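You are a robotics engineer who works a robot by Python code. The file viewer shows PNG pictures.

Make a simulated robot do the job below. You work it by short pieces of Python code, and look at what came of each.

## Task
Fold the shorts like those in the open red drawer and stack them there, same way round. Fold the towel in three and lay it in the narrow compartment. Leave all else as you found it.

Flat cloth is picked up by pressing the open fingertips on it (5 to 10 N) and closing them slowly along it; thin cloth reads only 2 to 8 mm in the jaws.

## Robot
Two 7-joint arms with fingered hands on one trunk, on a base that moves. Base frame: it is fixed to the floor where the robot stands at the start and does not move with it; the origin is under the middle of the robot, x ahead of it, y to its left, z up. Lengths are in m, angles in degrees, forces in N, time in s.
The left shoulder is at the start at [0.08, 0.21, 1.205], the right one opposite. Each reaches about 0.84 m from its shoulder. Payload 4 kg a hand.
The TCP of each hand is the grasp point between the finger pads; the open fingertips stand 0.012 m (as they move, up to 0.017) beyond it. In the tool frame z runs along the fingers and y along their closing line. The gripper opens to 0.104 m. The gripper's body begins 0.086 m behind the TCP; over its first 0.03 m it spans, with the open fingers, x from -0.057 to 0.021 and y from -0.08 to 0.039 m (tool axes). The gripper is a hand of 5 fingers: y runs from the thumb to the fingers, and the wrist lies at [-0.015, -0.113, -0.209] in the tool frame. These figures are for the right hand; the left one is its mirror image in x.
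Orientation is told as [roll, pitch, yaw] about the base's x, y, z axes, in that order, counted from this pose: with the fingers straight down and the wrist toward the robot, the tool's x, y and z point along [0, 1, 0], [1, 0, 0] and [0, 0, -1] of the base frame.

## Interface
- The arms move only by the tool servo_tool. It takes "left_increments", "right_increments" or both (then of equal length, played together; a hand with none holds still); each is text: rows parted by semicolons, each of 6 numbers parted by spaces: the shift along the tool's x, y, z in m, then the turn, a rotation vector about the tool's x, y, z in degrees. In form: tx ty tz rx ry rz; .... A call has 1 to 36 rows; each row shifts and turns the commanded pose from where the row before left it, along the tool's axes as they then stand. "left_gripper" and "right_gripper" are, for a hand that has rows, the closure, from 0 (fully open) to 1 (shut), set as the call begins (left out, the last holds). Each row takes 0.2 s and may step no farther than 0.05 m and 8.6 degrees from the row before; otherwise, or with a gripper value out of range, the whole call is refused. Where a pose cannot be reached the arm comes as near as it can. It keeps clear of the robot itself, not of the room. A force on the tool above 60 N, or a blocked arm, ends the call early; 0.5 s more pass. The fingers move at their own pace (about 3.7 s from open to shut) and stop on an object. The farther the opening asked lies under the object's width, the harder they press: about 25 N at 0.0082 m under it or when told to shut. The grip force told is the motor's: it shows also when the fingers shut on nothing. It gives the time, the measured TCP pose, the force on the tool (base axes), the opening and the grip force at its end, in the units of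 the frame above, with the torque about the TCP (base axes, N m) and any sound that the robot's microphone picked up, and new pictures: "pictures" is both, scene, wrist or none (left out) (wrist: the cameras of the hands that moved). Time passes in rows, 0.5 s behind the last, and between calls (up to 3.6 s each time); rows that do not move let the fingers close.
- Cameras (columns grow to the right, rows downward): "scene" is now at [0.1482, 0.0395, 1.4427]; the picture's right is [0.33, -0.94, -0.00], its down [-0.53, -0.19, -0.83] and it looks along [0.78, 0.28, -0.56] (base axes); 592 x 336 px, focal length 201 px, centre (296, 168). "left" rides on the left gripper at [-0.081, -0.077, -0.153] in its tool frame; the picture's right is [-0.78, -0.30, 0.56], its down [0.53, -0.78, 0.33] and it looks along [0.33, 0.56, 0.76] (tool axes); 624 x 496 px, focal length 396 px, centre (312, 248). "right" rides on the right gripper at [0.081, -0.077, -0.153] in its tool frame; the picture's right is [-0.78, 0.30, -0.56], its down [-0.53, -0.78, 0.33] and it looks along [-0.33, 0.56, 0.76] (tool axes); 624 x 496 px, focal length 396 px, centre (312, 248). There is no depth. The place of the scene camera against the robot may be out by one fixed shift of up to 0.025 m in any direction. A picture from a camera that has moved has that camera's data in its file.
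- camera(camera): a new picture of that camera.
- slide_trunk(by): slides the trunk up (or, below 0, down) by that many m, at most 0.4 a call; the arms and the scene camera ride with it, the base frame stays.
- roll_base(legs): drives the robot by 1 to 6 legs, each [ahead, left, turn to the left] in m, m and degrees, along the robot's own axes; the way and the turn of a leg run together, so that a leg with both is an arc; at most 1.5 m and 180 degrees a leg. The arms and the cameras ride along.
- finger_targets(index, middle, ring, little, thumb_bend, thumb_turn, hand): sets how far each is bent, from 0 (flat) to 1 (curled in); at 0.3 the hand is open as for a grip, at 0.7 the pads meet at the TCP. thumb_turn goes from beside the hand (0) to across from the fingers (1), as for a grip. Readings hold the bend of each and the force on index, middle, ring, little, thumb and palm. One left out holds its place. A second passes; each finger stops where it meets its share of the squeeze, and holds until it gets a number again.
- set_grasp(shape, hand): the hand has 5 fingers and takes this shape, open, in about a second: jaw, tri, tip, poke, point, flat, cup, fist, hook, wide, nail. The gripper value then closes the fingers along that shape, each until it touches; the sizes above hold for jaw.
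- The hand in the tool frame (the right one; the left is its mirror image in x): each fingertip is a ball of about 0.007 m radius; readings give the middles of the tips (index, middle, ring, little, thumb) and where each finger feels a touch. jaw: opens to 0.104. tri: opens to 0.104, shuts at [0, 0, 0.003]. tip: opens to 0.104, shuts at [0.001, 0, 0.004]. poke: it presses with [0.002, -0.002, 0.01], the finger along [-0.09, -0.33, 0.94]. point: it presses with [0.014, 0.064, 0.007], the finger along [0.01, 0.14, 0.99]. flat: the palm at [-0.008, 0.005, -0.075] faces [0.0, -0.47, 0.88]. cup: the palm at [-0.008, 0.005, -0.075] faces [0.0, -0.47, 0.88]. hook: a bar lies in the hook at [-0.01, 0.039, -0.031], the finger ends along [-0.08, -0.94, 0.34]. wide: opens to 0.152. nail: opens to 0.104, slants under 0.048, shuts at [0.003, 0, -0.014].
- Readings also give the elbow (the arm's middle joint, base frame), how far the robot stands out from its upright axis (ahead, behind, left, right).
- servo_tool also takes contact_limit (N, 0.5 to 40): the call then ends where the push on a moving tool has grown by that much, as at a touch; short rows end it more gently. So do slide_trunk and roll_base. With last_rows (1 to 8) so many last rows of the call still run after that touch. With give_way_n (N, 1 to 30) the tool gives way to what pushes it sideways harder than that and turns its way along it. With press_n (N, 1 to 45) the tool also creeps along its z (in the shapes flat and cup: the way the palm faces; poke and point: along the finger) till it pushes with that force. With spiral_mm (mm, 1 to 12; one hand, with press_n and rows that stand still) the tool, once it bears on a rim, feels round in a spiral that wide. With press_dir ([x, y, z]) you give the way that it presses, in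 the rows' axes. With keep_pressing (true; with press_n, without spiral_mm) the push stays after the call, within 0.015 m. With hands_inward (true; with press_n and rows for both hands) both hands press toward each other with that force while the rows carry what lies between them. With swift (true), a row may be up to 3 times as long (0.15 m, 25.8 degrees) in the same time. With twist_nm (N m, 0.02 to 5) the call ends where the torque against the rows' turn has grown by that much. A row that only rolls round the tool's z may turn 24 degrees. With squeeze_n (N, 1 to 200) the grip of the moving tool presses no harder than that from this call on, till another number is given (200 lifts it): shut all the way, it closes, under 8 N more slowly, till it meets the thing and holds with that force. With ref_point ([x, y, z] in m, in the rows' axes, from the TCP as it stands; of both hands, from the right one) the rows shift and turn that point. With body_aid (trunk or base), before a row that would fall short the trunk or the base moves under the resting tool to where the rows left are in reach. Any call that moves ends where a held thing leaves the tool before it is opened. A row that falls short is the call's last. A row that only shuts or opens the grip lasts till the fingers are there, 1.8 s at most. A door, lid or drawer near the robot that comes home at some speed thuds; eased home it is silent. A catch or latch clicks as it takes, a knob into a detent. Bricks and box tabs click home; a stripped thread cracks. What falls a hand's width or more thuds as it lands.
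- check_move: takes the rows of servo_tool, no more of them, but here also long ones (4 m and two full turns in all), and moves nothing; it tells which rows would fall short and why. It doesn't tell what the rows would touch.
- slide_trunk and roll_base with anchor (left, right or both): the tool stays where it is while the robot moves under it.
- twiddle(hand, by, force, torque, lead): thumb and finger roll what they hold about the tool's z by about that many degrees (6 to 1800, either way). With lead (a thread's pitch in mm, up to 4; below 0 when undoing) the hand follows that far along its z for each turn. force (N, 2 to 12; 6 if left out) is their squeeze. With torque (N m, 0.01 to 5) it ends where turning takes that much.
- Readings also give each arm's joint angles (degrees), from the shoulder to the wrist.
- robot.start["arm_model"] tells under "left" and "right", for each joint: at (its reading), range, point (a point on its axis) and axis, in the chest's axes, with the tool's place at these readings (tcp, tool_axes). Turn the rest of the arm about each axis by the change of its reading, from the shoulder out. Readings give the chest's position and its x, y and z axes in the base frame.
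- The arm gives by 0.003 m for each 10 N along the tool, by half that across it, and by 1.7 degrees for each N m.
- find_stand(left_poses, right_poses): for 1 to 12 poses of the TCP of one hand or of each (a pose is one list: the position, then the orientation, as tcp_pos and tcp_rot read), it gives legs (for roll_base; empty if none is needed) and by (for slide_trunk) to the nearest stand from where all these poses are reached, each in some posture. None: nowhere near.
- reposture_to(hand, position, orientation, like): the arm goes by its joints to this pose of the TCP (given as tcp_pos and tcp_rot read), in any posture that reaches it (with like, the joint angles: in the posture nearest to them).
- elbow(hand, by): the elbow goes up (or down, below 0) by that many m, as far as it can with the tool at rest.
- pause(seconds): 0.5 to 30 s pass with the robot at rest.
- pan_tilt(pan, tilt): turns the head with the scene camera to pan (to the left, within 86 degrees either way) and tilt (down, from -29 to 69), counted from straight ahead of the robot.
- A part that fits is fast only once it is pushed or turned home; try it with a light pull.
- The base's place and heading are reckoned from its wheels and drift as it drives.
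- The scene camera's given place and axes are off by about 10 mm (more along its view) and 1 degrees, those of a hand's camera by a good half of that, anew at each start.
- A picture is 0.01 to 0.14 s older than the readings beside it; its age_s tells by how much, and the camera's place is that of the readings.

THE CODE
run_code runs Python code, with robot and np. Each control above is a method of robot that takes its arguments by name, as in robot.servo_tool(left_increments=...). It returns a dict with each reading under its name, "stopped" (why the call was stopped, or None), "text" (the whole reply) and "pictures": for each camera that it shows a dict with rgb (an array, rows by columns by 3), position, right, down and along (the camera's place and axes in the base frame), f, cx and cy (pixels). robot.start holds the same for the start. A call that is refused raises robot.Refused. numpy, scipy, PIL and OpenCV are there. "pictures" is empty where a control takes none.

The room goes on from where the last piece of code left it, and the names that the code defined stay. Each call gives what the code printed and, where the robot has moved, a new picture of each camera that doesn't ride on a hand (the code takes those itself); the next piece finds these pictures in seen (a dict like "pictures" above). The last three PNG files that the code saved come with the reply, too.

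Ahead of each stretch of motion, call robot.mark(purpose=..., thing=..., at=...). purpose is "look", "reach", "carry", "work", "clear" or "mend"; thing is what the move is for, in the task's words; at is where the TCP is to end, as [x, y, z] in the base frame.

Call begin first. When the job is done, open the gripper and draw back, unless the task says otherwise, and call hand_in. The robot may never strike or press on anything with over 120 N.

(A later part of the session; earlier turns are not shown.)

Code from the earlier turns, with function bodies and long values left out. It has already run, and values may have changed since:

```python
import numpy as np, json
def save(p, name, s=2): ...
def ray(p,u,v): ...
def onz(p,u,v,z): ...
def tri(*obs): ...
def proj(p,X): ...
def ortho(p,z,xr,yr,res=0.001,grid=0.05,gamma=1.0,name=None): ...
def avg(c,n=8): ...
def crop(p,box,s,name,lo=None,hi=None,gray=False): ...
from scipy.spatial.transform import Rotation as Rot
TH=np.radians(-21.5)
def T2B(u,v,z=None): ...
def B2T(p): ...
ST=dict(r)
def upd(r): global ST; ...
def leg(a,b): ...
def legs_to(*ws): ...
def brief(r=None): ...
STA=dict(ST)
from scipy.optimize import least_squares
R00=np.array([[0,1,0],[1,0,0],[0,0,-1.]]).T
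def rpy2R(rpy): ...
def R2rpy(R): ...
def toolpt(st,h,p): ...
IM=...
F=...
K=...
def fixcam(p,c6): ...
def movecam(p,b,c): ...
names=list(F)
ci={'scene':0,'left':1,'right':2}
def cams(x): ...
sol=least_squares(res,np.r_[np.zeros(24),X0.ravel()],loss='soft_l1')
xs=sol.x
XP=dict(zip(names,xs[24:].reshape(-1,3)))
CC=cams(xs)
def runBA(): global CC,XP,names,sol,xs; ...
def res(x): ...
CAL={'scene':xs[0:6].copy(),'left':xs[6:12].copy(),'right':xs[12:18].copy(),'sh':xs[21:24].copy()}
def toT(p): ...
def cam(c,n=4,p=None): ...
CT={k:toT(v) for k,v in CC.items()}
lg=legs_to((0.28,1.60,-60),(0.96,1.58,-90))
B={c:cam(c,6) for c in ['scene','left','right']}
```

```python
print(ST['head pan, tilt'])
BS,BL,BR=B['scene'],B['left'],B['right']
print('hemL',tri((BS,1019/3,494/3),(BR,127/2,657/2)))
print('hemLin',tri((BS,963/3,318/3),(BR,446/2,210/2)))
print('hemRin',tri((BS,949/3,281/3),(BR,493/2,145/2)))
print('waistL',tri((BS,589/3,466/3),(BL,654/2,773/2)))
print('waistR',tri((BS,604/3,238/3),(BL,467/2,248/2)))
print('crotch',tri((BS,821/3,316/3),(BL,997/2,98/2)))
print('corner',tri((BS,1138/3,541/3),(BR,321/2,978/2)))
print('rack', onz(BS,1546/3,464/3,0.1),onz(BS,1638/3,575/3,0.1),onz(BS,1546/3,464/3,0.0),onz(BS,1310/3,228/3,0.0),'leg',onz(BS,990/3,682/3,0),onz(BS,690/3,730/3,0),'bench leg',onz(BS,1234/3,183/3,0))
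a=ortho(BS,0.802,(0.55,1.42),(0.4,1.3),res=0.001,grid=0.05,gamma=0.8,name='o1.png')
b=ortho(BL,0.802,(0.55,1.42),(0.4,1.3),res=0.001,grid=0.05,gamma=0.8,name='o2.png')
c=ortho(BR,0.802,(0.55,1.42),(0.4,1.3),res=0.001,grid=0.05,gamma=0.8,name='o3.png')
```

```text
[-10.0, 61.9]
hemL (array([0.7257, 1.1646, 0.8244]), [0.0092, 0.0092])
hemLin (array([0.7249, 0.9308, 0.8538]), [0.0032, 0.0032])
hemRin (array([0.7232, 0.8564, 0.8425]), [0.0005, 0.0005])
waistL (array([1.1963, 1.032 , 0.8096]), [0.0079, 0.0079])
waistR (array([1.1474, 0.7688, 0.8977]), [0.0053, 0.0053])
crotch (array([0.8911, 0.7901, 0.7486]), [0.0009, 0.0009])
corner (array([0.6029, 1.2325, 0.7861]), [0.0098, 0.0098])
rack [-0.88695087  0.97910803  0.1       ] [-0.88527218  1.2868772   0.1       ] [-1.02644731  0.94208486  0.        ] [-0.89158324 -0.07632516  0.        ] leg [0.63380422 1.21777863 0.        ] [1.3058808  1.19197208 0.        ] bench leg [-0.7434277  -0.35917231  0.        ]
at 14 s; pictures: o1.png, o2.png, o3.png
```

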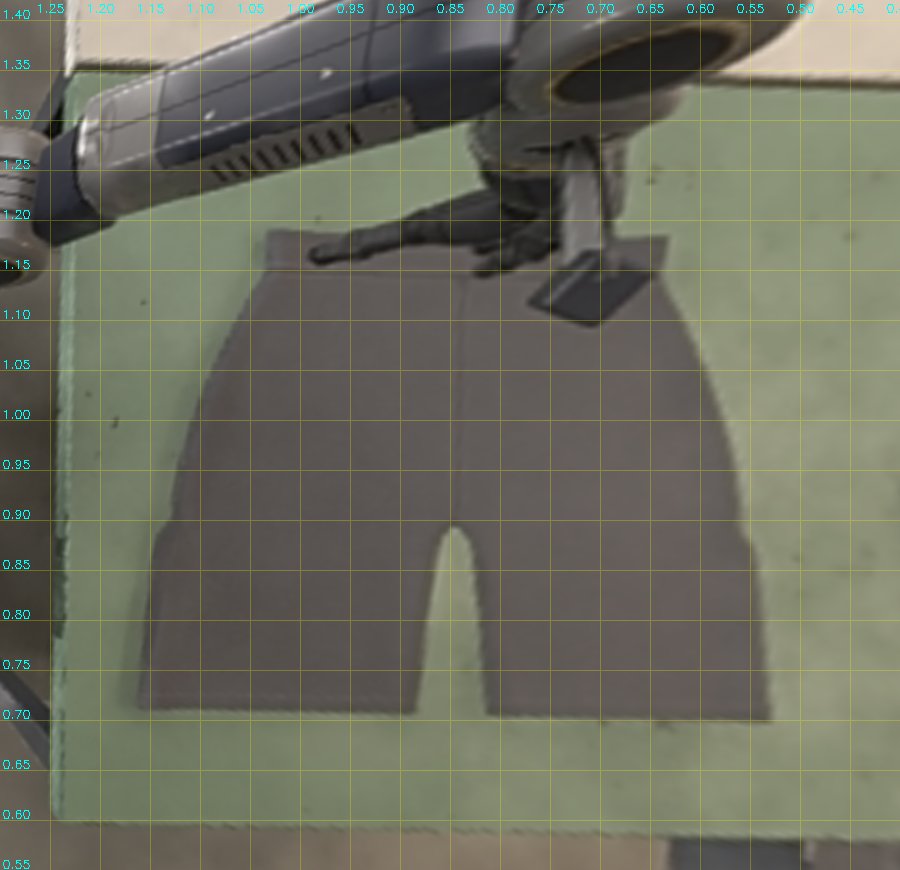

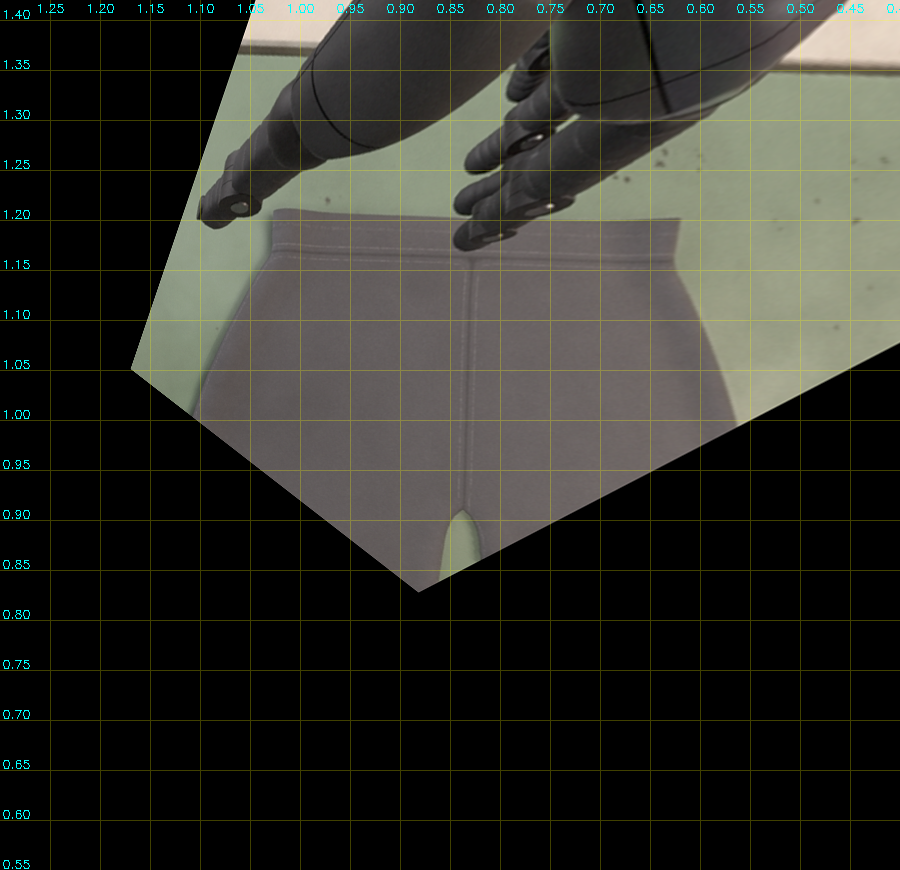

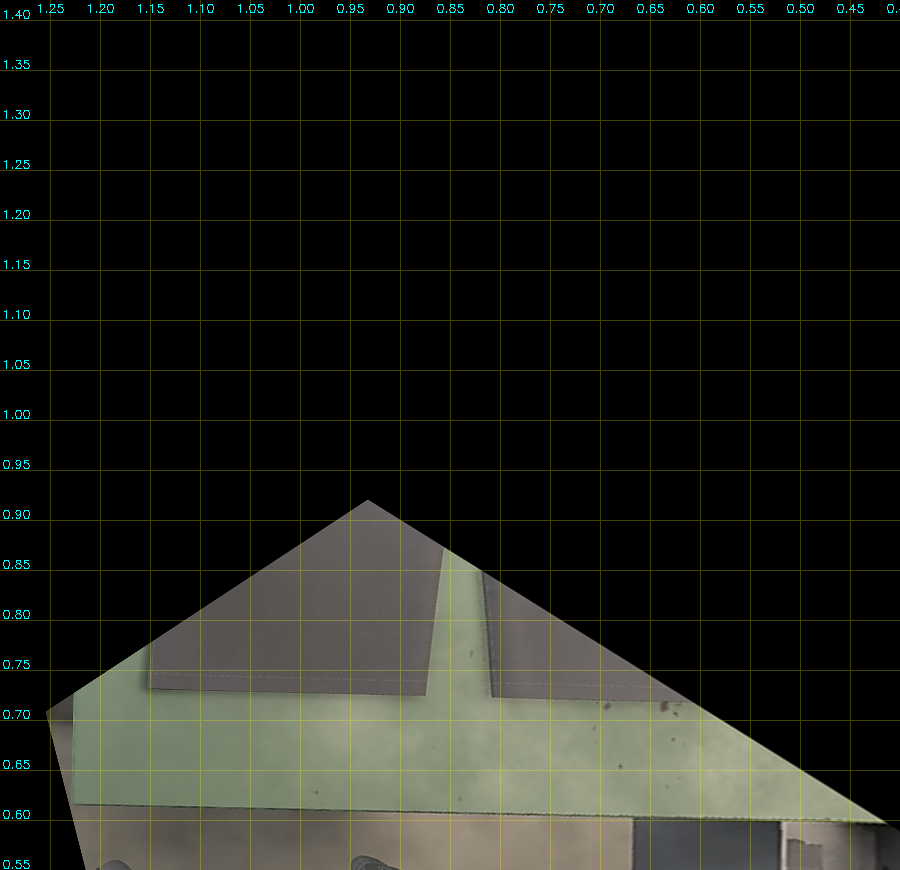

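```python
Braw={c:avg(c,2) for c in ['scene','left','right']}; STB=dict(ST)
IM.update({'BS':(Braw['scene'],'scene',3,2),'BL':(Braw['left'],'left',2,2),'BR':(Braw['right'],'right',2,2)})
F['hemL'].update(BS=(1019,494),BR=(127,657)); F['hemR'].update(BS=(914,159))
F['hemLin']=dict(BS=(963,318),BR=(446,210),S0=(777,499)); F['hemRin']=dict(BS=(949,281),BR=(493,145),AL=(0,0),S0=(806,516)); F['hemRin'].pop('AL')
F['waistL'].update(BS=(589,466),BL=(654,773)); F['waistR'].update(BS=(604,238),BL=(467,248))
F['crotch']=dict(BS=(821,316),BL=(997,98))
F['tNL'].update(BS=(1138,541),BR=(321,978)); F['tFL'].update(BS=(417,657))
F['redL'].update(BS=(1162,110),BR=(972,268)); F.pop('divT')
K+= [('BS',toolpt(STB,'left',STB['left_fingertips'][4]),(612,424)),('BS',toolpt(STB,'right',STB['right_fingertips'][4]),(1185,421)),('BS',toolpt(STB,'right',STB['right_fingertips'][0]),(1130,319)),
('AS',toolpt(STA,'left',STA['left_fingertips'][4]),(594,424)),('AS',toolpt(STA,'right',STA['right_fingertips'][4]),(1165,422))]
def cams(x,odo=True):
    o={}
    for k,(p,c,s,st) in IM.items():
        q=fixcam(p,x[6*ci[c]:6*ci[c]+6])
        if c=='scene': q['position']=q['position']+x[21:24]
        if st and odo: q=movecam(q,x[18:21] if st==1 else x[24:27],(STA if st==1 else STB)['robot x, y, heading'])
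        o[k]=q
    return o
def res(x):
    C=cams(x); C0=cams(x,False); X=x[27:].reshape(-1,3); e=[]
    for n,P in zip(names,X):
        for k,uv in F[n].items(): e+=list((proj(C[k],P)[0]-np.array(uv)/IM[k][2])/1.0)
    for k,P,uv in K: e+=list((proj(C0[k],P)[0]-np.array(uv)/IM[k][2])/(1.0 if IM[k][1]=='scene' else 2.5))
    e+=list(x[:3]/0.008)+list(x[3:6]/0.015)
    for i in (6,12): e+=list(x[i:i+3]/0.005)+list(x[i+3:i+6]/0.009)
    e+=list(x[18:21]/np.array([0.01,0.01,0.015]))+list(x[21:24]/0.015)+list(x[24:27]/0.03)
    zt=[X[names.index(n),2] for n in ['tNL','tNR','tFL','tFR']]
    e+=list((np.array(zt)-np.mean(zt))/0.002)
    return np.array(e)
names=list(F)
X0=np.array([XP[n] if n in XP else tri(*[(IM[k][0],uv[0]/IM[k][2],uv[1]/IM[k][2]) for k,uv in F[n].items()])[0] for n in names])
sol=least_squares(res,np.r_[xs[:24],0,0,0,X0.ravel()],loss='soft_l1'); xs2=sol.x
print('rms',np.sqrt(np.mean(sol.fun**2)),np.abs(sol.fun).max()); print(xs2[:27].round(4))
XP=dict(zip(names,xs2[27:].reshape(-1,3))); CC=cams(xs2); C0=cams(xs2,False)
def inB(P):
    c=np.r_[STB['robot x, y, heading'][:2],0]; b=xs2[24:27]
    return B2T(Rot.from_rotvec([0,0,-b[2]]).apply(P-c-np.r_[b[:2],0])+c)
for n in names: print(n,B2T(XP[n]).round(3),inB(XP[n]).round(3),{k:(proj(CC[k],XP[n])[0]-np.array(uv)/IM[k][2]).round(1).tolist() for k,uv in F[n].items()})
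for k,P,uv in K: print(k,(proj(C0[k],P)[0]-np.array(uv)/IM[k][2]).round(1))
CAL={'scene':xs2[0:6].copy(),'left':xs2[6:12].copy(),'right':xs2[12:18].copy(),'sh':xs2[21:24].copy()}
def cam(c,n=4,p=None):
    p=p or avg(c,n); q=fixcam(p,CAL[c])
    if c=='scene': q['position']=q['position']+CAL['sh']
    return toT(q)
```

```text
rms 0.4831075067014275 1.5475274467258655
[ 0.0081 -0.0018 -0.007   0.0054 -0.0016 -0.0133  0.0039  0.0039  0.0042
 -0.0008  0.0005  0.0139 -0.0012 -0.0009 -0.0006  0.0022  0.0026 -0.0026
 -0.0047 -0.0073  0.0112  0.0007 -0.0131  0.0016 -0.0187  0.0021  0.0302]
hemR [0.728 0.515 0.807] [0.715 0.527 0.807] {'L0': [-0.1, -0.7], 'S0': [-0.2, 0.9], 'AL': [0.0, 0.3], 'AS': [0.5, 0.2], 'BS': [0.4, -0.3]}
hemL [0.727 1.143 0.803] [0.733 1.154 0.803] {'S0': [-0.5, -0.5], 'P1': [0.2, -0.7], 'AS': [0.4, -0.2], 'BS': [-0.3, 0.7], 'BR': [0.1, 0.1]}
waistR [1.205 0.646 0.815] [1.195 0.644 0.815] {'S0': [0.6, 0.2], 'P1': [0.0, 0.2], 'AL': [-0.7, -0.6], 'AS': [0.2, -0.2], 'BS': [0.4, 0.3], 'BL': [0.5, 0.3]}
waistL [1.206 1.029 0.805] [1.207 1.026 0.805] {'L0': [-0.1, 1.1], 'S0': [-0.5, -0.2], 'P1': [0.2, -0.0], 'AS': [-0.6, 1.2], 'BS': [0.2, 0.6], 'BL': [-0.6, -0.2]}
notch [0.919 0.547 0.803] [0.906 0.553 0.803] {'L0': [0.0, -0.6], 'S0': [-0.5, 0.8], 'P1': [-0.7, -0.7], 'AL': [0.9, 0.4], 'AS': [-1.1, -0.8]}
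crotch [0.916 0.83  0.802] [0.912 0.836 0.802] {'BS': [0.0, -0.1], 'BL': [0.0, 0.0]}
tNL [0.607 1.213 0.795] [0.615 1.228 0.795] {'S0': [-0.1, -0.8], 'P1': [0.0, -0.8], 'AS': [0.9, -0.2], 'BS': [0.1, -0.6], 'BR': [0.0, 0.2]}
tNR [ 0.625 -0.276  0.796] [ 0.588 -0.261  0.796] {'P1': [0.3, 0.4], 'AS': [-0.8, 0.0]}
tFL [1.366 1.22  0.796] [1.373 1.212 0.796] {'L0': [0.0, -0.1], 'S0': [-0.6, 0.1], 'P1': [-1.2, 0.0], 'AS': [0.5, 0.6], 'BS': [-0.5, -0.2]}
tFR [ 1.396 -0.266  0.796] [ 1.358 -0.274  0.796] {'R0': [0.2, 0.4], 'S0': [-0.2, -0.3], 'P1': [-0.5, 0.1]}
sWL [0.541 0.339 0.663] [0.522 0.356 0.663] {'L0': [-0.0, 0.1], 'S0': [0.3, -0.1], 'P1': [0.1, 0.0], 'AR': [-0.0, -0.0]}
sWR [0.544 0.147 0.662] [0.519 0.165 0.662] {'S0': [0.1, -1.1], 'P1': [0.1, -0.4], 'AR': [0.0, 0.7], 'AS': [-0.4, -0.2]}
sFR [0.278 0.057 0.666] [0.25  0.083 0.666] {'P1': [-0.1, 0.2], 'AR': [0.0, -0.1]}
sFL [0.277 0.331 0.673] [0.258 0.357 0.673] {'P1': [-0.2, 0.5], 'AR': [0.0, -0.1]}
sp1 [0.57  0.241 0.643] [0.548 0.258 0.643] {'L0': [-0.2, -0.1], 'AR': [0.1, 0.2]}
sp2 [0.428 0.359 0.645] [0.409 0.38  0.645] {'L0': [0.2, 0.1], 'AR': [-0.1, -0.2]}
wallsp [0.36  0.368 0.748] [0.342 0.391 0.748] {'L0': [0.1, 0.0], 'AR': [-0.0, -0.1]}
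divB [0.64  0.031 0.665] [0.612 0.046 0.665] {'AR': [-0.1, 0.1], 'AS': [0.0, -0.4]}
redL [0.241 0.371 0.76 ] [0.224 0.398 0.76 ] {'P1': [0.3, -0.6], 'AR': [-0.2, 0.1], 'AS': [0.9, 0.5], 'BS': [-1.4, 0.6], 'BR': [0.1, -0.8]}
hanL [0.19  0.174 0.707] [0.166 0.202 0.707] {'P1': [-0.6, 1.4], 'AR': [0.1, -0.3], 'AS': [0.1, 0.1]}
hanR [ 0.193 -0.023  0.716] [0.163 0.006 0.716] {'P1': [-0.2, 1.3], 'AR': [-0.1, -0.2], 'AS': [0.1, -0.8]}
flR [ 0.668 -0.208  0.64 ] [ 0.633 -0.194  0.64 ] {'R0': [-0.1, -0.1], 'P1': [0.5, 0.1]}
hemLin [0.73  0.868 0.808] [0.727 0.88  0.808] {'BS': [0.0, -0.3], 'BR': [0.0, 0.2], 'S0': [1.1, -0.5]}
hemRin [0.73  0.792 0.801] [0.725 0.804 0.801] {'BS': [0.3, 0.3], 'BR': [0.0, -0.0], 'S0': [0.5, -0.2]}
P1 [-0.2 -0.5]
P1 [-0.5 -1.1]
P1 [-0.3  0.4]
S0 [0.4 0.5]
S0 [-0.1  1.1]
L0 [-0.1  1.2]
R0 [ 0.2 -0. ]
L0 [ 1.3 -0.1]
R0 [-0.2 -1.1]
BS [0.1 0.1]
BS [ 0.3 -0.1]
BS [-0.1  0.5]
AS [-0.2 -0.2]
AS [ 0.4 -0.8]
at 14 s; pictures: none, as the robot has not moved
```

```python
RT=Rot.from_rotvec([0,0,-TH]).as_matrix()   # base -> table frame
def pose(h,st=None):
    st=st or ST
    return B2T(st[h+'_tcp_pos']), RT@rpy2R(st[h+'_tcp_rot'])
def ori(yaw,fwd=0,roll=0):
    # yaw in table frame; fwd>0: fingers point ahead; roll about the ahead axis
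    return Rot.from_euler('xyz',[roll,-fwd,yaw],degrees=True).as_matrix()@R00
def seg(a,b,n,ease=False):
    (p0,Ra),(p1,Rb)=a,b; w=Rot.from_matrix(Ra.T@Rb).as_rotvec(); o=[]
    for i in range(1,n+1):
        t=i/n
        if ease: t=0.5*t+0.5*(3*t*t-2*t**3)
        o.append((np.array(p0)+(np.array(p1)-np.array(p0))*t,Ra@Rot.from_rotvec(w*t).as_matrix()))
    return o
def need(a,b,v=0.035,w=6.5):
    return max(1,int(np.ceil(max(np.linalg.norm(np.array(b[0])-np.array(a[0]))/v,np.degrees(Rot.from_matrix(a[1].T@b[1]).magnitude())/w))))
def rows(a,path):
    o=[]
    for b in path:
        d=a[1].T@(np.array(b[0])-np.array(a[0])); w=np.degrees(Rot.from_matrix(a[1].T@b[1]).as_rotvec())
        o.append(' '.join('%.5f'%x for x in d)+' '+' '.join('%.3f'%x for x in w)); a=b
    return '; '.join(o)
def build(L=None,R=None,v=0.035,w=6.5,ns=None,ease=False):
    W={h:x for h,x in (('left',L),('right',R)) if x is not None}
    cur={h:pose(h) for h in W}; path={h:[] for h in W}
    for i in range(len(next(iter(W.values())))):
        n=ns[i] if ns and ns[i] else max(need(cur[h],W[h][i],v,w) for h in W)
        for h in W: path[h]+=seg(cur[h],W[h][i],n,ease); cur[h]=W[h][i]
    return {h+'_increments':rows(pose(h),path[h]) for h in W}
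def go(L=None,R=None,v=0.035,w=6.5,ns=None,ease=False,check=False,**kw):
    a=build(L,R,v,w,ns,ease)
    if check:
        r=robot.check_move(**a); print(r['text']); return r
    r=upd(robot.servo_tool(**a,**kw)); brief(); return r
def mark(purpose,thing,p): robot.mark(purpose=purpose,thing=thing,at=[round(float(x),3) for x in T2B(*p)])
AM=robot.start['arm_model']
def fk(h,q):
    m=AM[h]; R=np.eye(3); t=np.zeros(3); pts=[]
    for i in range(7):
        p=np.array(m['point'][i]); pts.append(R@p+t)
        Ri=Rot.from_rotvec(np.array(m['axis'][i])*np.radians(q[i]-m['at'][i])).as_matrix()
        t=R@(p-Ri@p)+t; R=R@Ri
    return R@np.array(m['tcp'])+t, R@np.array(m['tool_axes']).T, pts
def ik(h,P,Rm,stand,q0,wreg=2e-4):
    u,v,hd,z=stand; Rz=Rot.from_euler('z',hd,degrees=True).as_matrix(); o=np.array([u,v,z])
    Pc=Rz.T@(np.array(P)-o); Rc=Rz.T@Rm; rg=np.array(AM[h]['range']); q0=np.clip(q0,rg[:,0]+2.1,rg[:,1]-2.1)
    def f(q):
        p,R_,_=fk(h,q); return np.r_[(p-Pc)*10,Rot.from_matrix(Rc.T@R_).as_rotvec()*2,(q-q0)*wreg]
    s=least_squares(f,q0,bounds=(rg[:,0]+2,rg[:,1]-2)); p,R_,pts=fk(h,s.x)
    return s.x, np.linalg.norm(p-Pc), np.degrees(Rot.from_matrix(Rc.T@R_).magnitude()), Rz@pts[3]+o
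def stand(): 
    b=ST['robot x, y, heading']; return (*B2T(b[:2]),b[2]-np.degrees(TH),ST['chest position'][2])
print(stand())
ZT=0.796
YW=-91.5
for h,seq in (('left',[((1.175,1.01,0.812),0,0),((1.173,0.91,0.93),0,0),((1.17,0.75,0.93),0,1),((1.166,0.68,0.825),10,1)]),
              ('right',[((0.768,1.13,0.812),0,0),((0.765,0.96,1.0),0,0),((0.76,0.73,1.0),0,1),((0.754,0.575,0.825),10,1)])):
  for z in (1.085,1.12):
    q=np.array(ST[h+'_joint angles'])
    for P,f,k in seq:
        s=(0.961,1.576,-91.9,z) if k==0 else (0.94,1.385,-82,z)
        q,e,er,el=ik(h,P,ori(YW,f),s,q); print(h,z,P,q.round(0),round(e,4),round(er,1),el.round(3))
```

```text
(np.float64(0.9613684266442519), np.float64(1.5763274019858804), np.float64(-91.9), 1.2051)
left 1.085 (1.175, 1.01, 0.812) [  4.  32.   2.  95.   2. -91.  -5.] 0.0 0.0 [1.174 1.347 0.822]
left 1.085 (1.173, 0.91, 0.93) [  4.  62.   1.  69.   2. -94.  -4.] 0.0 0.0 [1.177 1.236 0.927]
left 1.085 (1.17, 0.75, 0.93) [ -4.  63.  -1.  67.   4. -93.  -3.] 0.0 0.0 [1.178 1.08  0.931]
left 1.085 (1.166, 0.68, 0.825) [ -5.  55.  -1.  54.   4. -62.  -4.] 0.0 0.0 [1.173 1.105 0.895]
left 1.12 (1.175, 1.01, 0.812) [  4.  28.   2.  93.   2. -85.  -5.] 0.0 0.0 [1.173 1.367 0.847]
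left 1.12 (1.173, 0.91, 0.93) [  4.  57.   1.  70.   2. -90.  -4.] 0.0 0.0 [1.177 1.25  0.942]
left 1.12 (1.17, 0.75, 0.93) [ -4.  58.  -1.  68.   4. -89.  -3.] 0.0 0.0 [1.177 1.093 0.946]
left 1.12 (1.166, 0.68, 0.825) [ -5.  52.  -1.  52.   4. -57.  -5.] 0.0 0.0 [1.173 1.114 0.92 ]
right 1.085 (0.768, 1.13, 0.812) [ 53.  36. -70. 119.  19. -94.  31.] 0.0 0.0 [0.6   1.424 0.838]
right 1.085 (0.765, 0.96, 1.0) [ 24.  79. -45.  76.  42. -97.  28.] 0.0 0.0 [0.608 1.25  1.014]
right 1.085 (0.76, 0.73, 1.0) [ 33.  78. -43.  75.  40. -97.  27.] 0.0 0.0 [0.608 1.021 1.011]
right 1.085 (0.754, 0.575, 0.825) [ 21.  70. -48.  35.  32. -49.  18.] 0.0 0.0 [0.666 1.012 0.973]
right 1.12 (0.768, 1.13, 0.812) [ 59.  29. -76. 117.  14. -88.  28.] 0.0 0.0 [0.617 1.453 0.855]
right 1.12 (0.765, 0.96, 1.0) [ 26.  74. -47.  78.  40. -94.  29.] 0.0 0.0 [0.604 1.26  1.026]
right 1.12 (0.76, 0.73, 1.0) [ 34.  74. -46.  77.  38. -94.  27.] 0.0 0.0 [0.605 1.031 1.023]
right 1.12 (0.754, 0.575, 0.825) [ 20.  68. -50.  32.  32. -44.  18.] 0.0 0.0 [0.671 1.015 0.997]
at 14 s; pictures: none, as the robot has not moved
```

```python
mark('reach','shorts',(1.175,1.012,0.835))
r=upd(robot.slide_trunk(by=-0.105)); brief()
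r=go(L=[((1.175,1.012,0.835),ori(YW))],R=[((0.768,1.134,0.835),ori(YW))],ns=[7],ease=True,left_gripper=0.52,right_gripper=0.52)
print(ST['left_fingertips'],ST['right_fingertips'])
def shots(cs=('left','right','scene'),n=3):
    C={c:cam(c,n) for c in cs}
    for i,c in enumerate(cs): save(C[c],'o%d.png'%(i+1),3 if c=='scene' else 2)
    return C
C=shots()
```

```text
t 15.5 stopped None base [1.4718, 1.1147, -113.4] T [0.961 1.577] chest z 1.1 out [0.6, 0.27, 0.28, 0.48]
  left T [1.1109 1.0485 0.8742] rot [0.1, -0.1, -113.4] F [-0.5, 0.3, -0.9] open 0.1037 gf 0.0 ff [0.0, 0.1, 0.1, 0.1, 0.0, 0.0] q [-3.4, 33.9, -2.2, 106.6, -2.2, -103.4, 4.3] elb [1.157 1.337 0.84 ]
  right T [0.6343 1.1436 0.8849] rot [0.1, 0.1, -113.2] F [-0.5, 0.2, 0.8] open 0.1037 gf 0.0 ff [0.1, 0.0, 0.0, 0.0, 0.0, 0.0] q [70.9, 44.9, -55.3, 118.4, 42.8, -97.8, 12.8] elb [0.551 1.456 0.88 ]
t 17.4 stopped None base [1.4718, 1.1147, -113.4] T [0.961 1.577] chest z 1.0999 out [0.62, 0.27, 0.29, 0.43]
  left T [1.1753 1.0124 0.8348] rot [0.0, 0.2, -112.9] F [1.1, 0.2, -0.4] open 0.0493 gf 0.0 ff [0.1, 0.0, 0.0, 0.0, 0.0, 0.0] q [4.2, 32.7, 1.7, 97.5, 2.4, -93.4, -4.7] elb [1.175 1.343 0.837]
  right T [0.7679 1.1337 0.8343] rot [0.0, 0.1, -113.3] F [-0.5, 0.6, 0.5] open 0.0493 gf 0.0 ff [0.0, 0.1, 0.1, 0.0, 0.1, 0.0] q [53.8, 36.3, -69.9, 121.7, 20.2, -96.6, 32.4] elb [0.597 1.42  0.854]
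[[-0.0061, 0.0307, 0.0045], [0.0107, 0.031, 0.0047], [0.0264, 0.0334, 0.0001], [0.0422, 0.034, -0.0115], [0.0003, -0.0334, 0.0031]] [[0.0064, 0.0321, 0.0047], [-0.0115, 0.0323, 0.0048], [-0.0271, 0.0333, 0.0002], [-0.0424, 0.0341, -0.0127], [-0.0002, -0.0337, 0.0022]]
at 17 s; pictures: scene, o1.png, o2.png, o3.png
```

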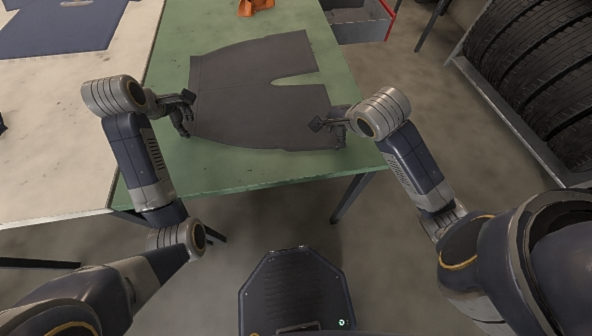

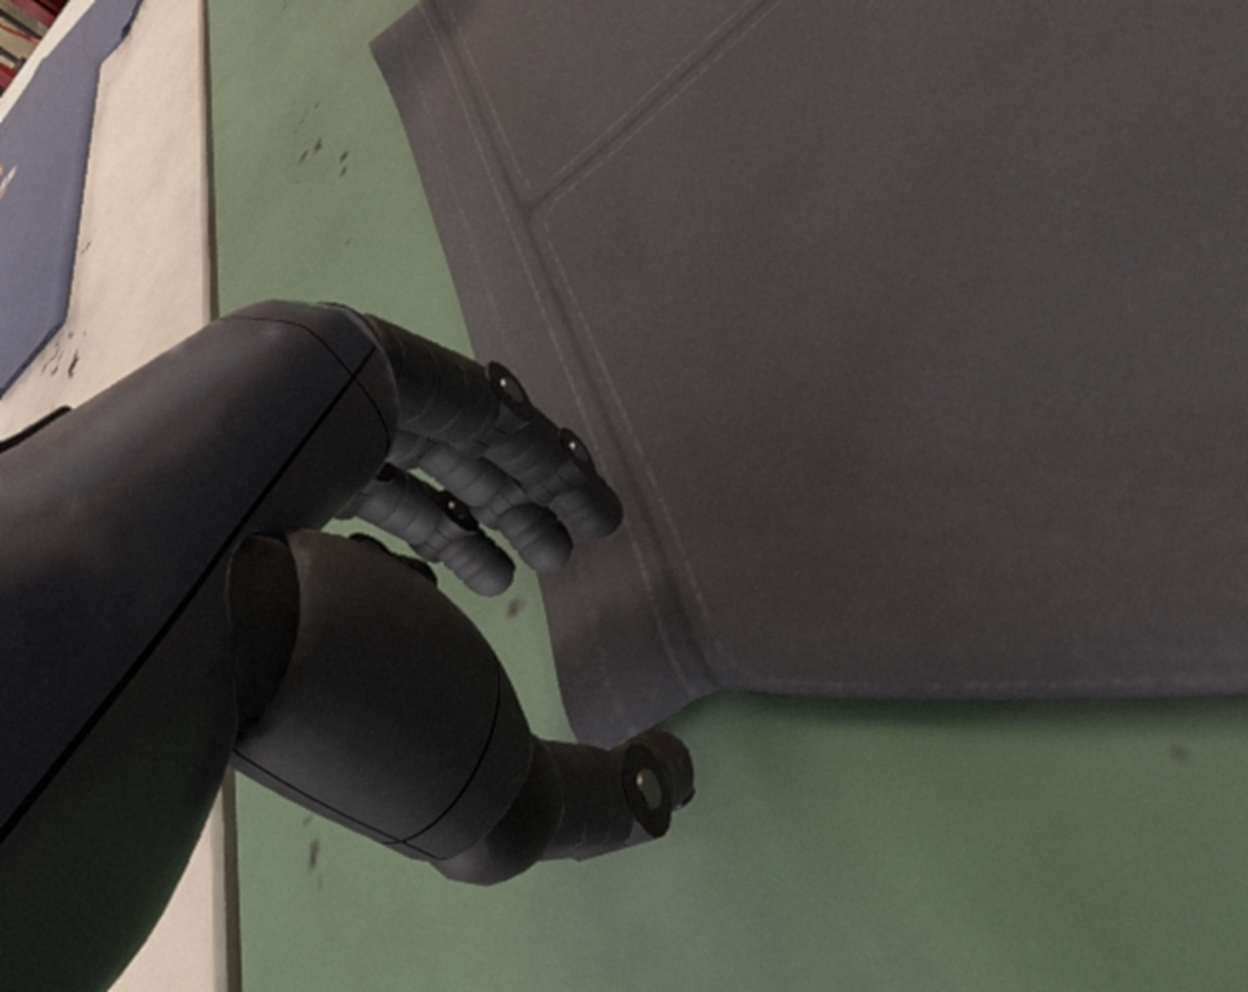

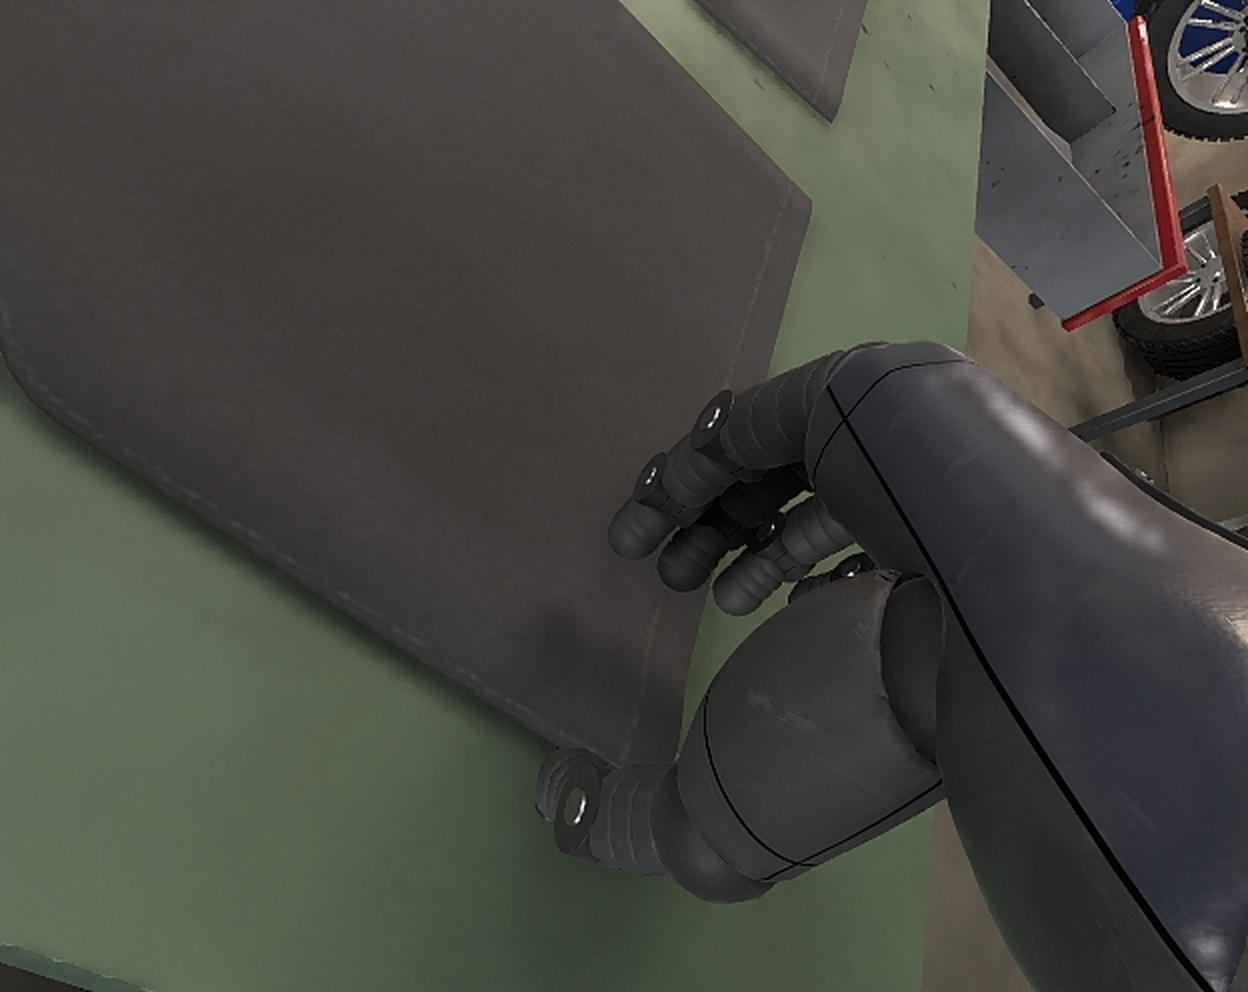

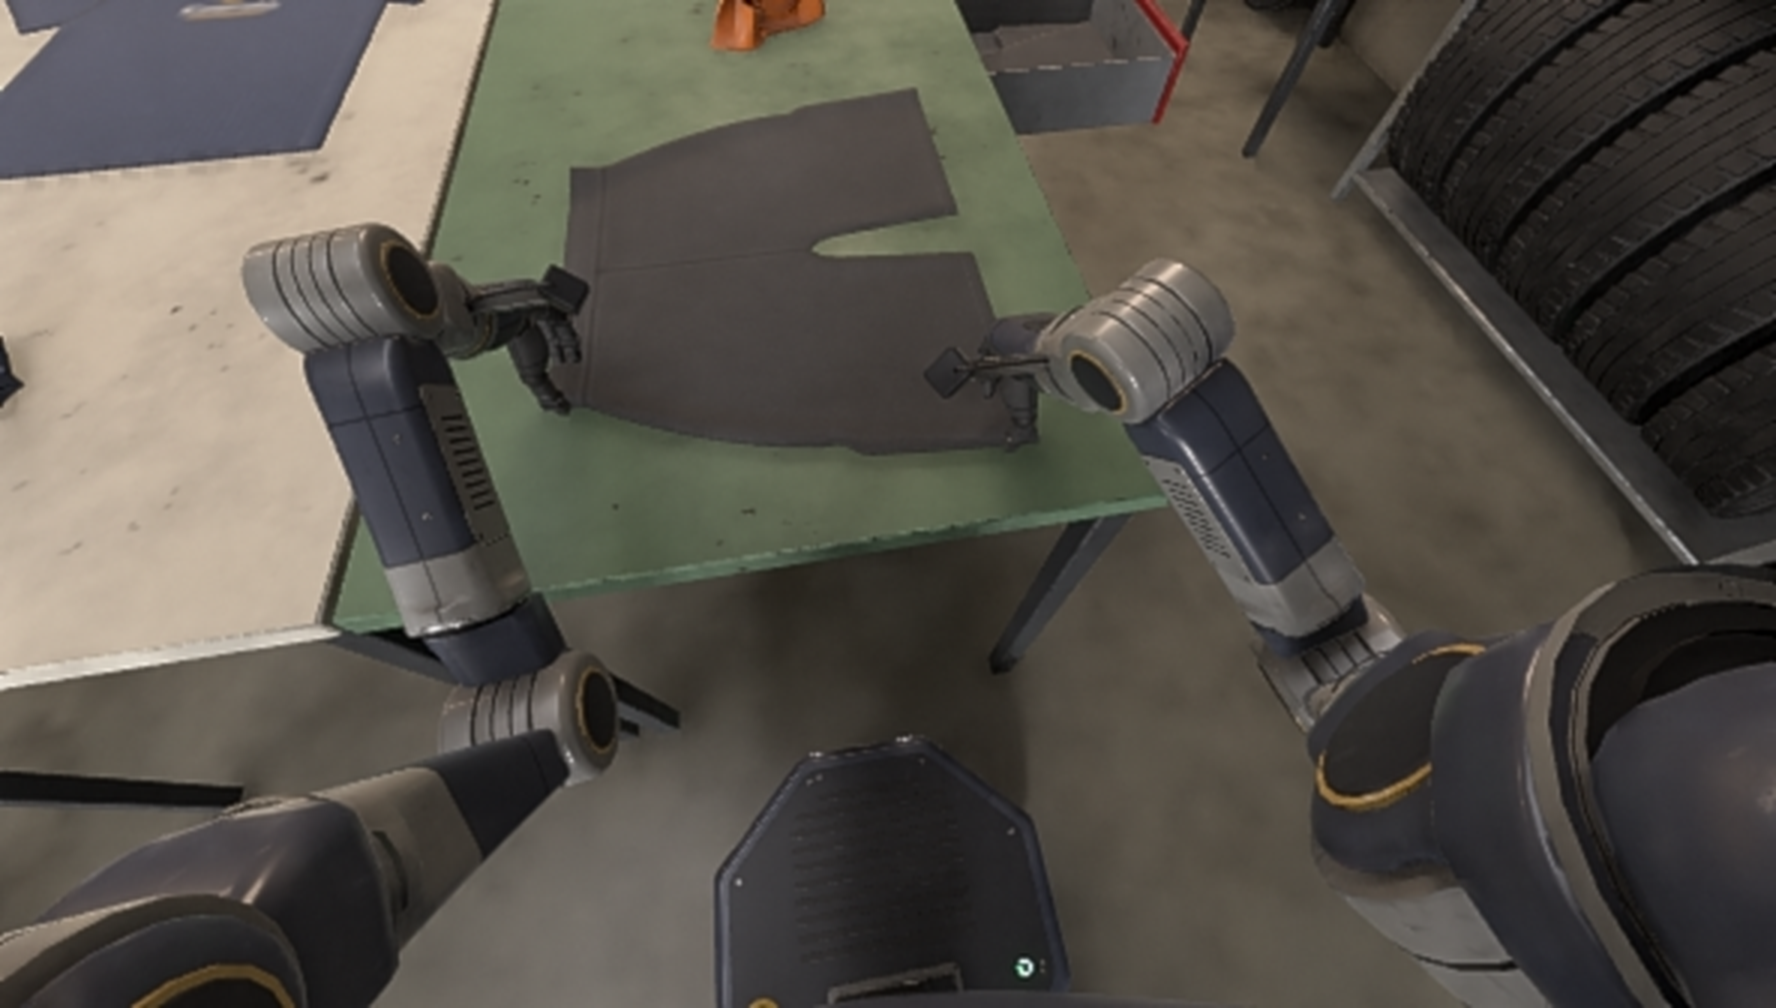

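```python
B={c:cam(c,p=Braw[c]) for c in Braw}
print('band corner',tri((B['left'],725/2,735/2),(C['left'],714/2,688/2)))
print('band centre',tri((B['left'],598/2,406/2),(C['left'],532/2,207/2)))
print('waistR',tri((B['left'],467/2,248/2),(C['left'],370/2,45/2)))
print('hemLin',tri((B['right'],446/2,210/2),(C['right'],812/2,206/2)))
print('hemRin',tri((B['right'],493/2,145/2),(C['right'],832/2,123/2)))
print('speck',tri((B['left'],599/2,680/2),(C['left'],514/2,607/2)), tri((B['left'],953/2,772/2),(C['left'],1179/2,752/2)))
print('edge R',onz(C['right'],545/2,742/2,0.805),onz(C['right'],400/2,650/2,0.805),onz(C['right'],685/2,700/2,0.805))
for n,(a,b) in dict(hemR=(917,88),waistR=(571,168),crotch=(810,250)).items(): print(n,onz(C['scene'],a/3,b/3,0.806))
```

```text
band corner (array([1.1578, 1.0358, 0.8295]), [0.0002, 0.0002])
band centre (array([1.1558, 0.8359, 0.8105]), [0.0004, 0.0004])
waistR (array([1.1949, 0.644 , 0.8166]), [0.0003, 0.0003])
hemLin (array([0.7263, 0.8739, 0.8013]), [0.0009, 0.0009])
hemRin (array([0.7255, 0.8027, 0.8005]), [0.0005, 0.0005])
speck (array([1.215 , 0.9751, 0.809 ]), [0.0003, 0.0003]) (array([1.092 , 1.0807, 0.801 ]), [0.0006, 0.0006])
edge R [0.76838585 1.15203806 0.805     ] [0.81164149 1.14778615 0.805     ] [0.73068874 1.12365042 0.805     ]
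hemR [0.7150905  0.52570863 0.806     ]
waistR [1.19957186 0.62702981 0.806     ]
crotch [0.91415869 0.84073488 0.806     ]
at 17 s; pictures: none, as the robot has not moved
```

```python
def still(n): return '; '.join(['0 0 0 0 0 0']*n)
mark('reach','shorts',(1.175,1.012,0.81))
r=go(L=[((1.175,1.013,0.82),ori(YW))]*2,R=[((0.768,1.134,0.82),ori(YW))]*2,ns=[2,6],press_n=6)
print(ST['left_fingertips'],ST['right_fingertips'])
C=shots(('left','right'))
```

```text
t 19.2 stopped None base [1.4718, 1.1147, -113.4] T [0.961 1.577] chest z 1.1002 out [0.62, 0.27, 0.29, 0.42]
  left T [1.1745 1.0126 0.8139] rot [0.0, -0.9, -113.0] F [-0.5, 0.4, 6.2] open 0.05 gf 0.0 ff [0.0, 0.1, 0.0, 0.0, 0.0, 0.0] q [4.1, 29.1, 1.8, 97.1, 2.6, -88.4, -4.8] elb [1.174 1.36  0.828]
  right T [0.7678 1.1342 0.8128] rot [0.0, -0.8, -112.8] F [-0.4, -1.4, 6.1] open 0.0496 gf 0.0 ff [0.0, 0.0, 0.1, 0.0, 0.1, 0.1] q [58.6, 31.3, -74.8, 120.8, 15.8, -91.4, 29.2] elb [0.609 1.444 0.841]
[[-0.0055, 0.0313, 0.0043], [0.0107, 0.031, 0.0047], [0.0264, 0.0334, 0.0001], [0.0422, 0.034, -0.0115], [0.0003, -0.0334, 0.0031]] [[0.0064, 0.0321, 0.0047], [-0.0109, 0.0324, 0.0038], [-0.0271, 0.0333, 0.0002], [-0.0424, 0.0341, -0.0127], [-0.0002, -0.0337, 0.0022]]
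at 19 s; pictures: scene, o1.png, o2.png
```

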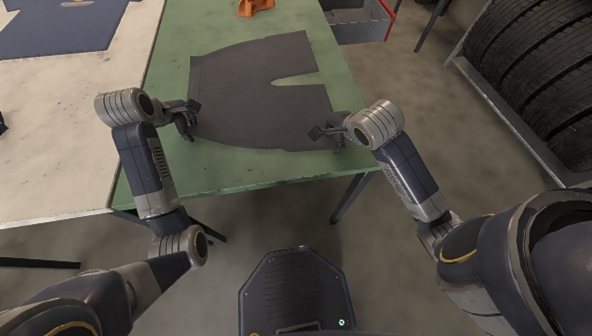

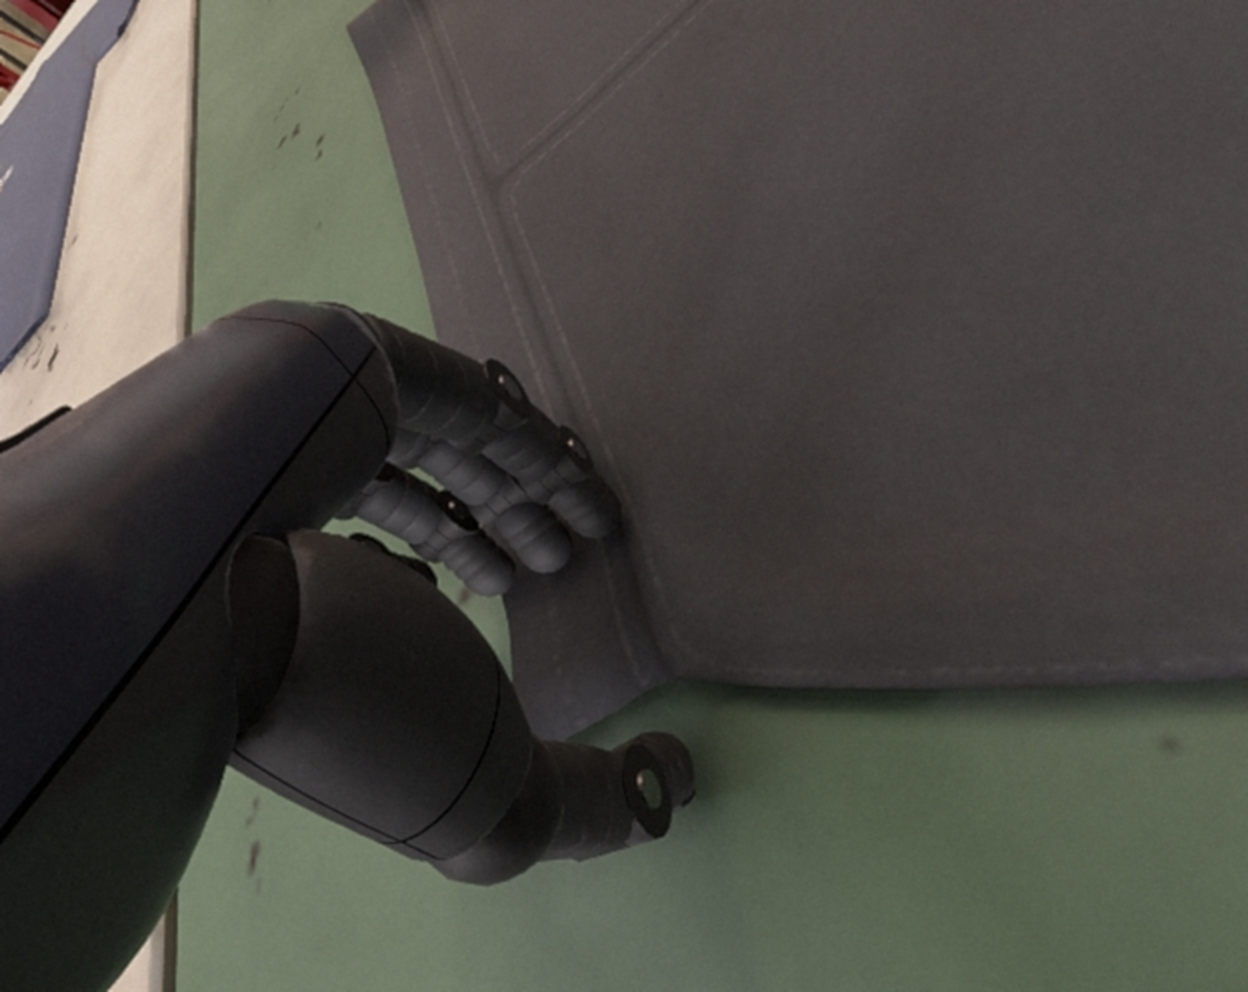

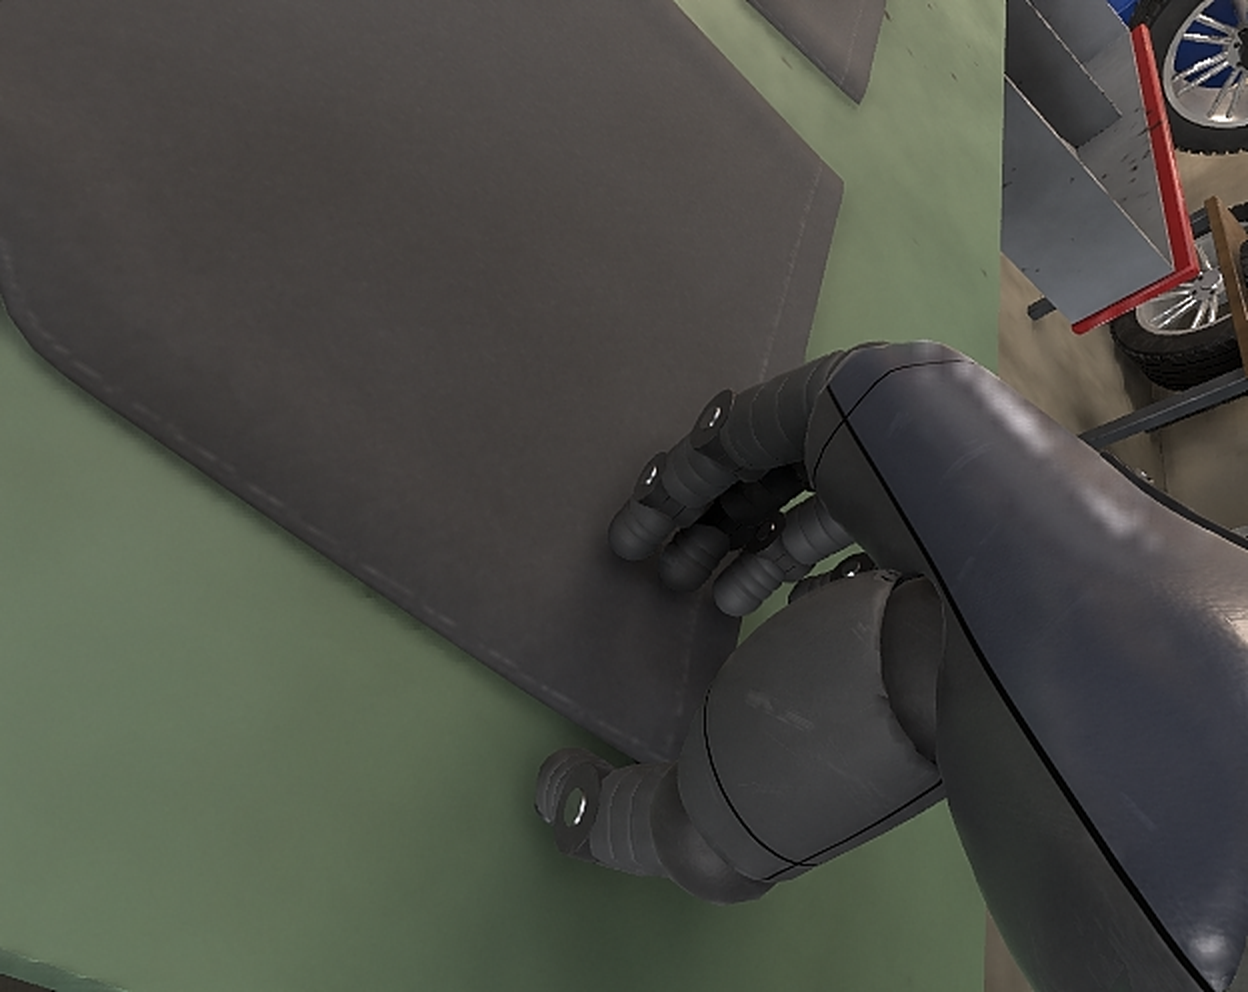

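```python
mark('work','shorts',(1.175,0.992,0.813))
rw='; '.join(['0 0.0024 0 0 0 0']*9+['0 0 0 0 0 0']*3)
r=upd(robot.servo_tool(left_increments=rw,right_increments=rw,left_gripper=1,right_gripper=1,press_n=6)); brief()
print(ST['left_fingertips'],ST['right_fingertips'])
C=shots(('left','right'))
```

```text
t 22.1 stopped None base [1.4718, 1.1148, -113.4] T [0.961 1.577] chest z 1.1 out [0.62, 0.27, 0.29, 0.42]
  left T [1.1735 0.9904 0.815 ] rot [0.0, -0.6, -113.0] F [0.9, -0.4, 6.0] open 0.0 gf 25.2 ff [0.1, 0.0, 0.0, 0.0, 0.0, 0.0] q [3.9, 32.8, 1.6, 91.8, 2.4, -87.0, -4.6] elb [1.175 1.342 0.837]
  right T [0.7685 1.113  0.8141] rot [0.1, -0.5, -112.7] F [2.4, -0.2, 6.0] open 0.0 gf 24.8 ff [0.0, 0.0, 0.0, 0.1, 0.0, 0.0] q [53.5, 34.7, -70.8, 116.4, 18.2, -90.5, 30.3] elb [0.603 1.422 0.85 ]
[[-0.007, 0.0016, 0.004], [0.01, 0.0043, 0.0045], [0.0268, 0.0005, 0.0009], [0.0412, 0.002, -0.0118], [0.0005, -0.0092, 0.0039]] [[0.0062, 0.0031, 0.0044], [-0.0121, 0.0027, 0.0044], [-0.0266, -0.0009, 0.0007], [-0.042, 0.0025, -0.0115], [0.0003, -0.0115, 0.0035]]
at 22 s; pictures: scene, o1.png, o2.png
```

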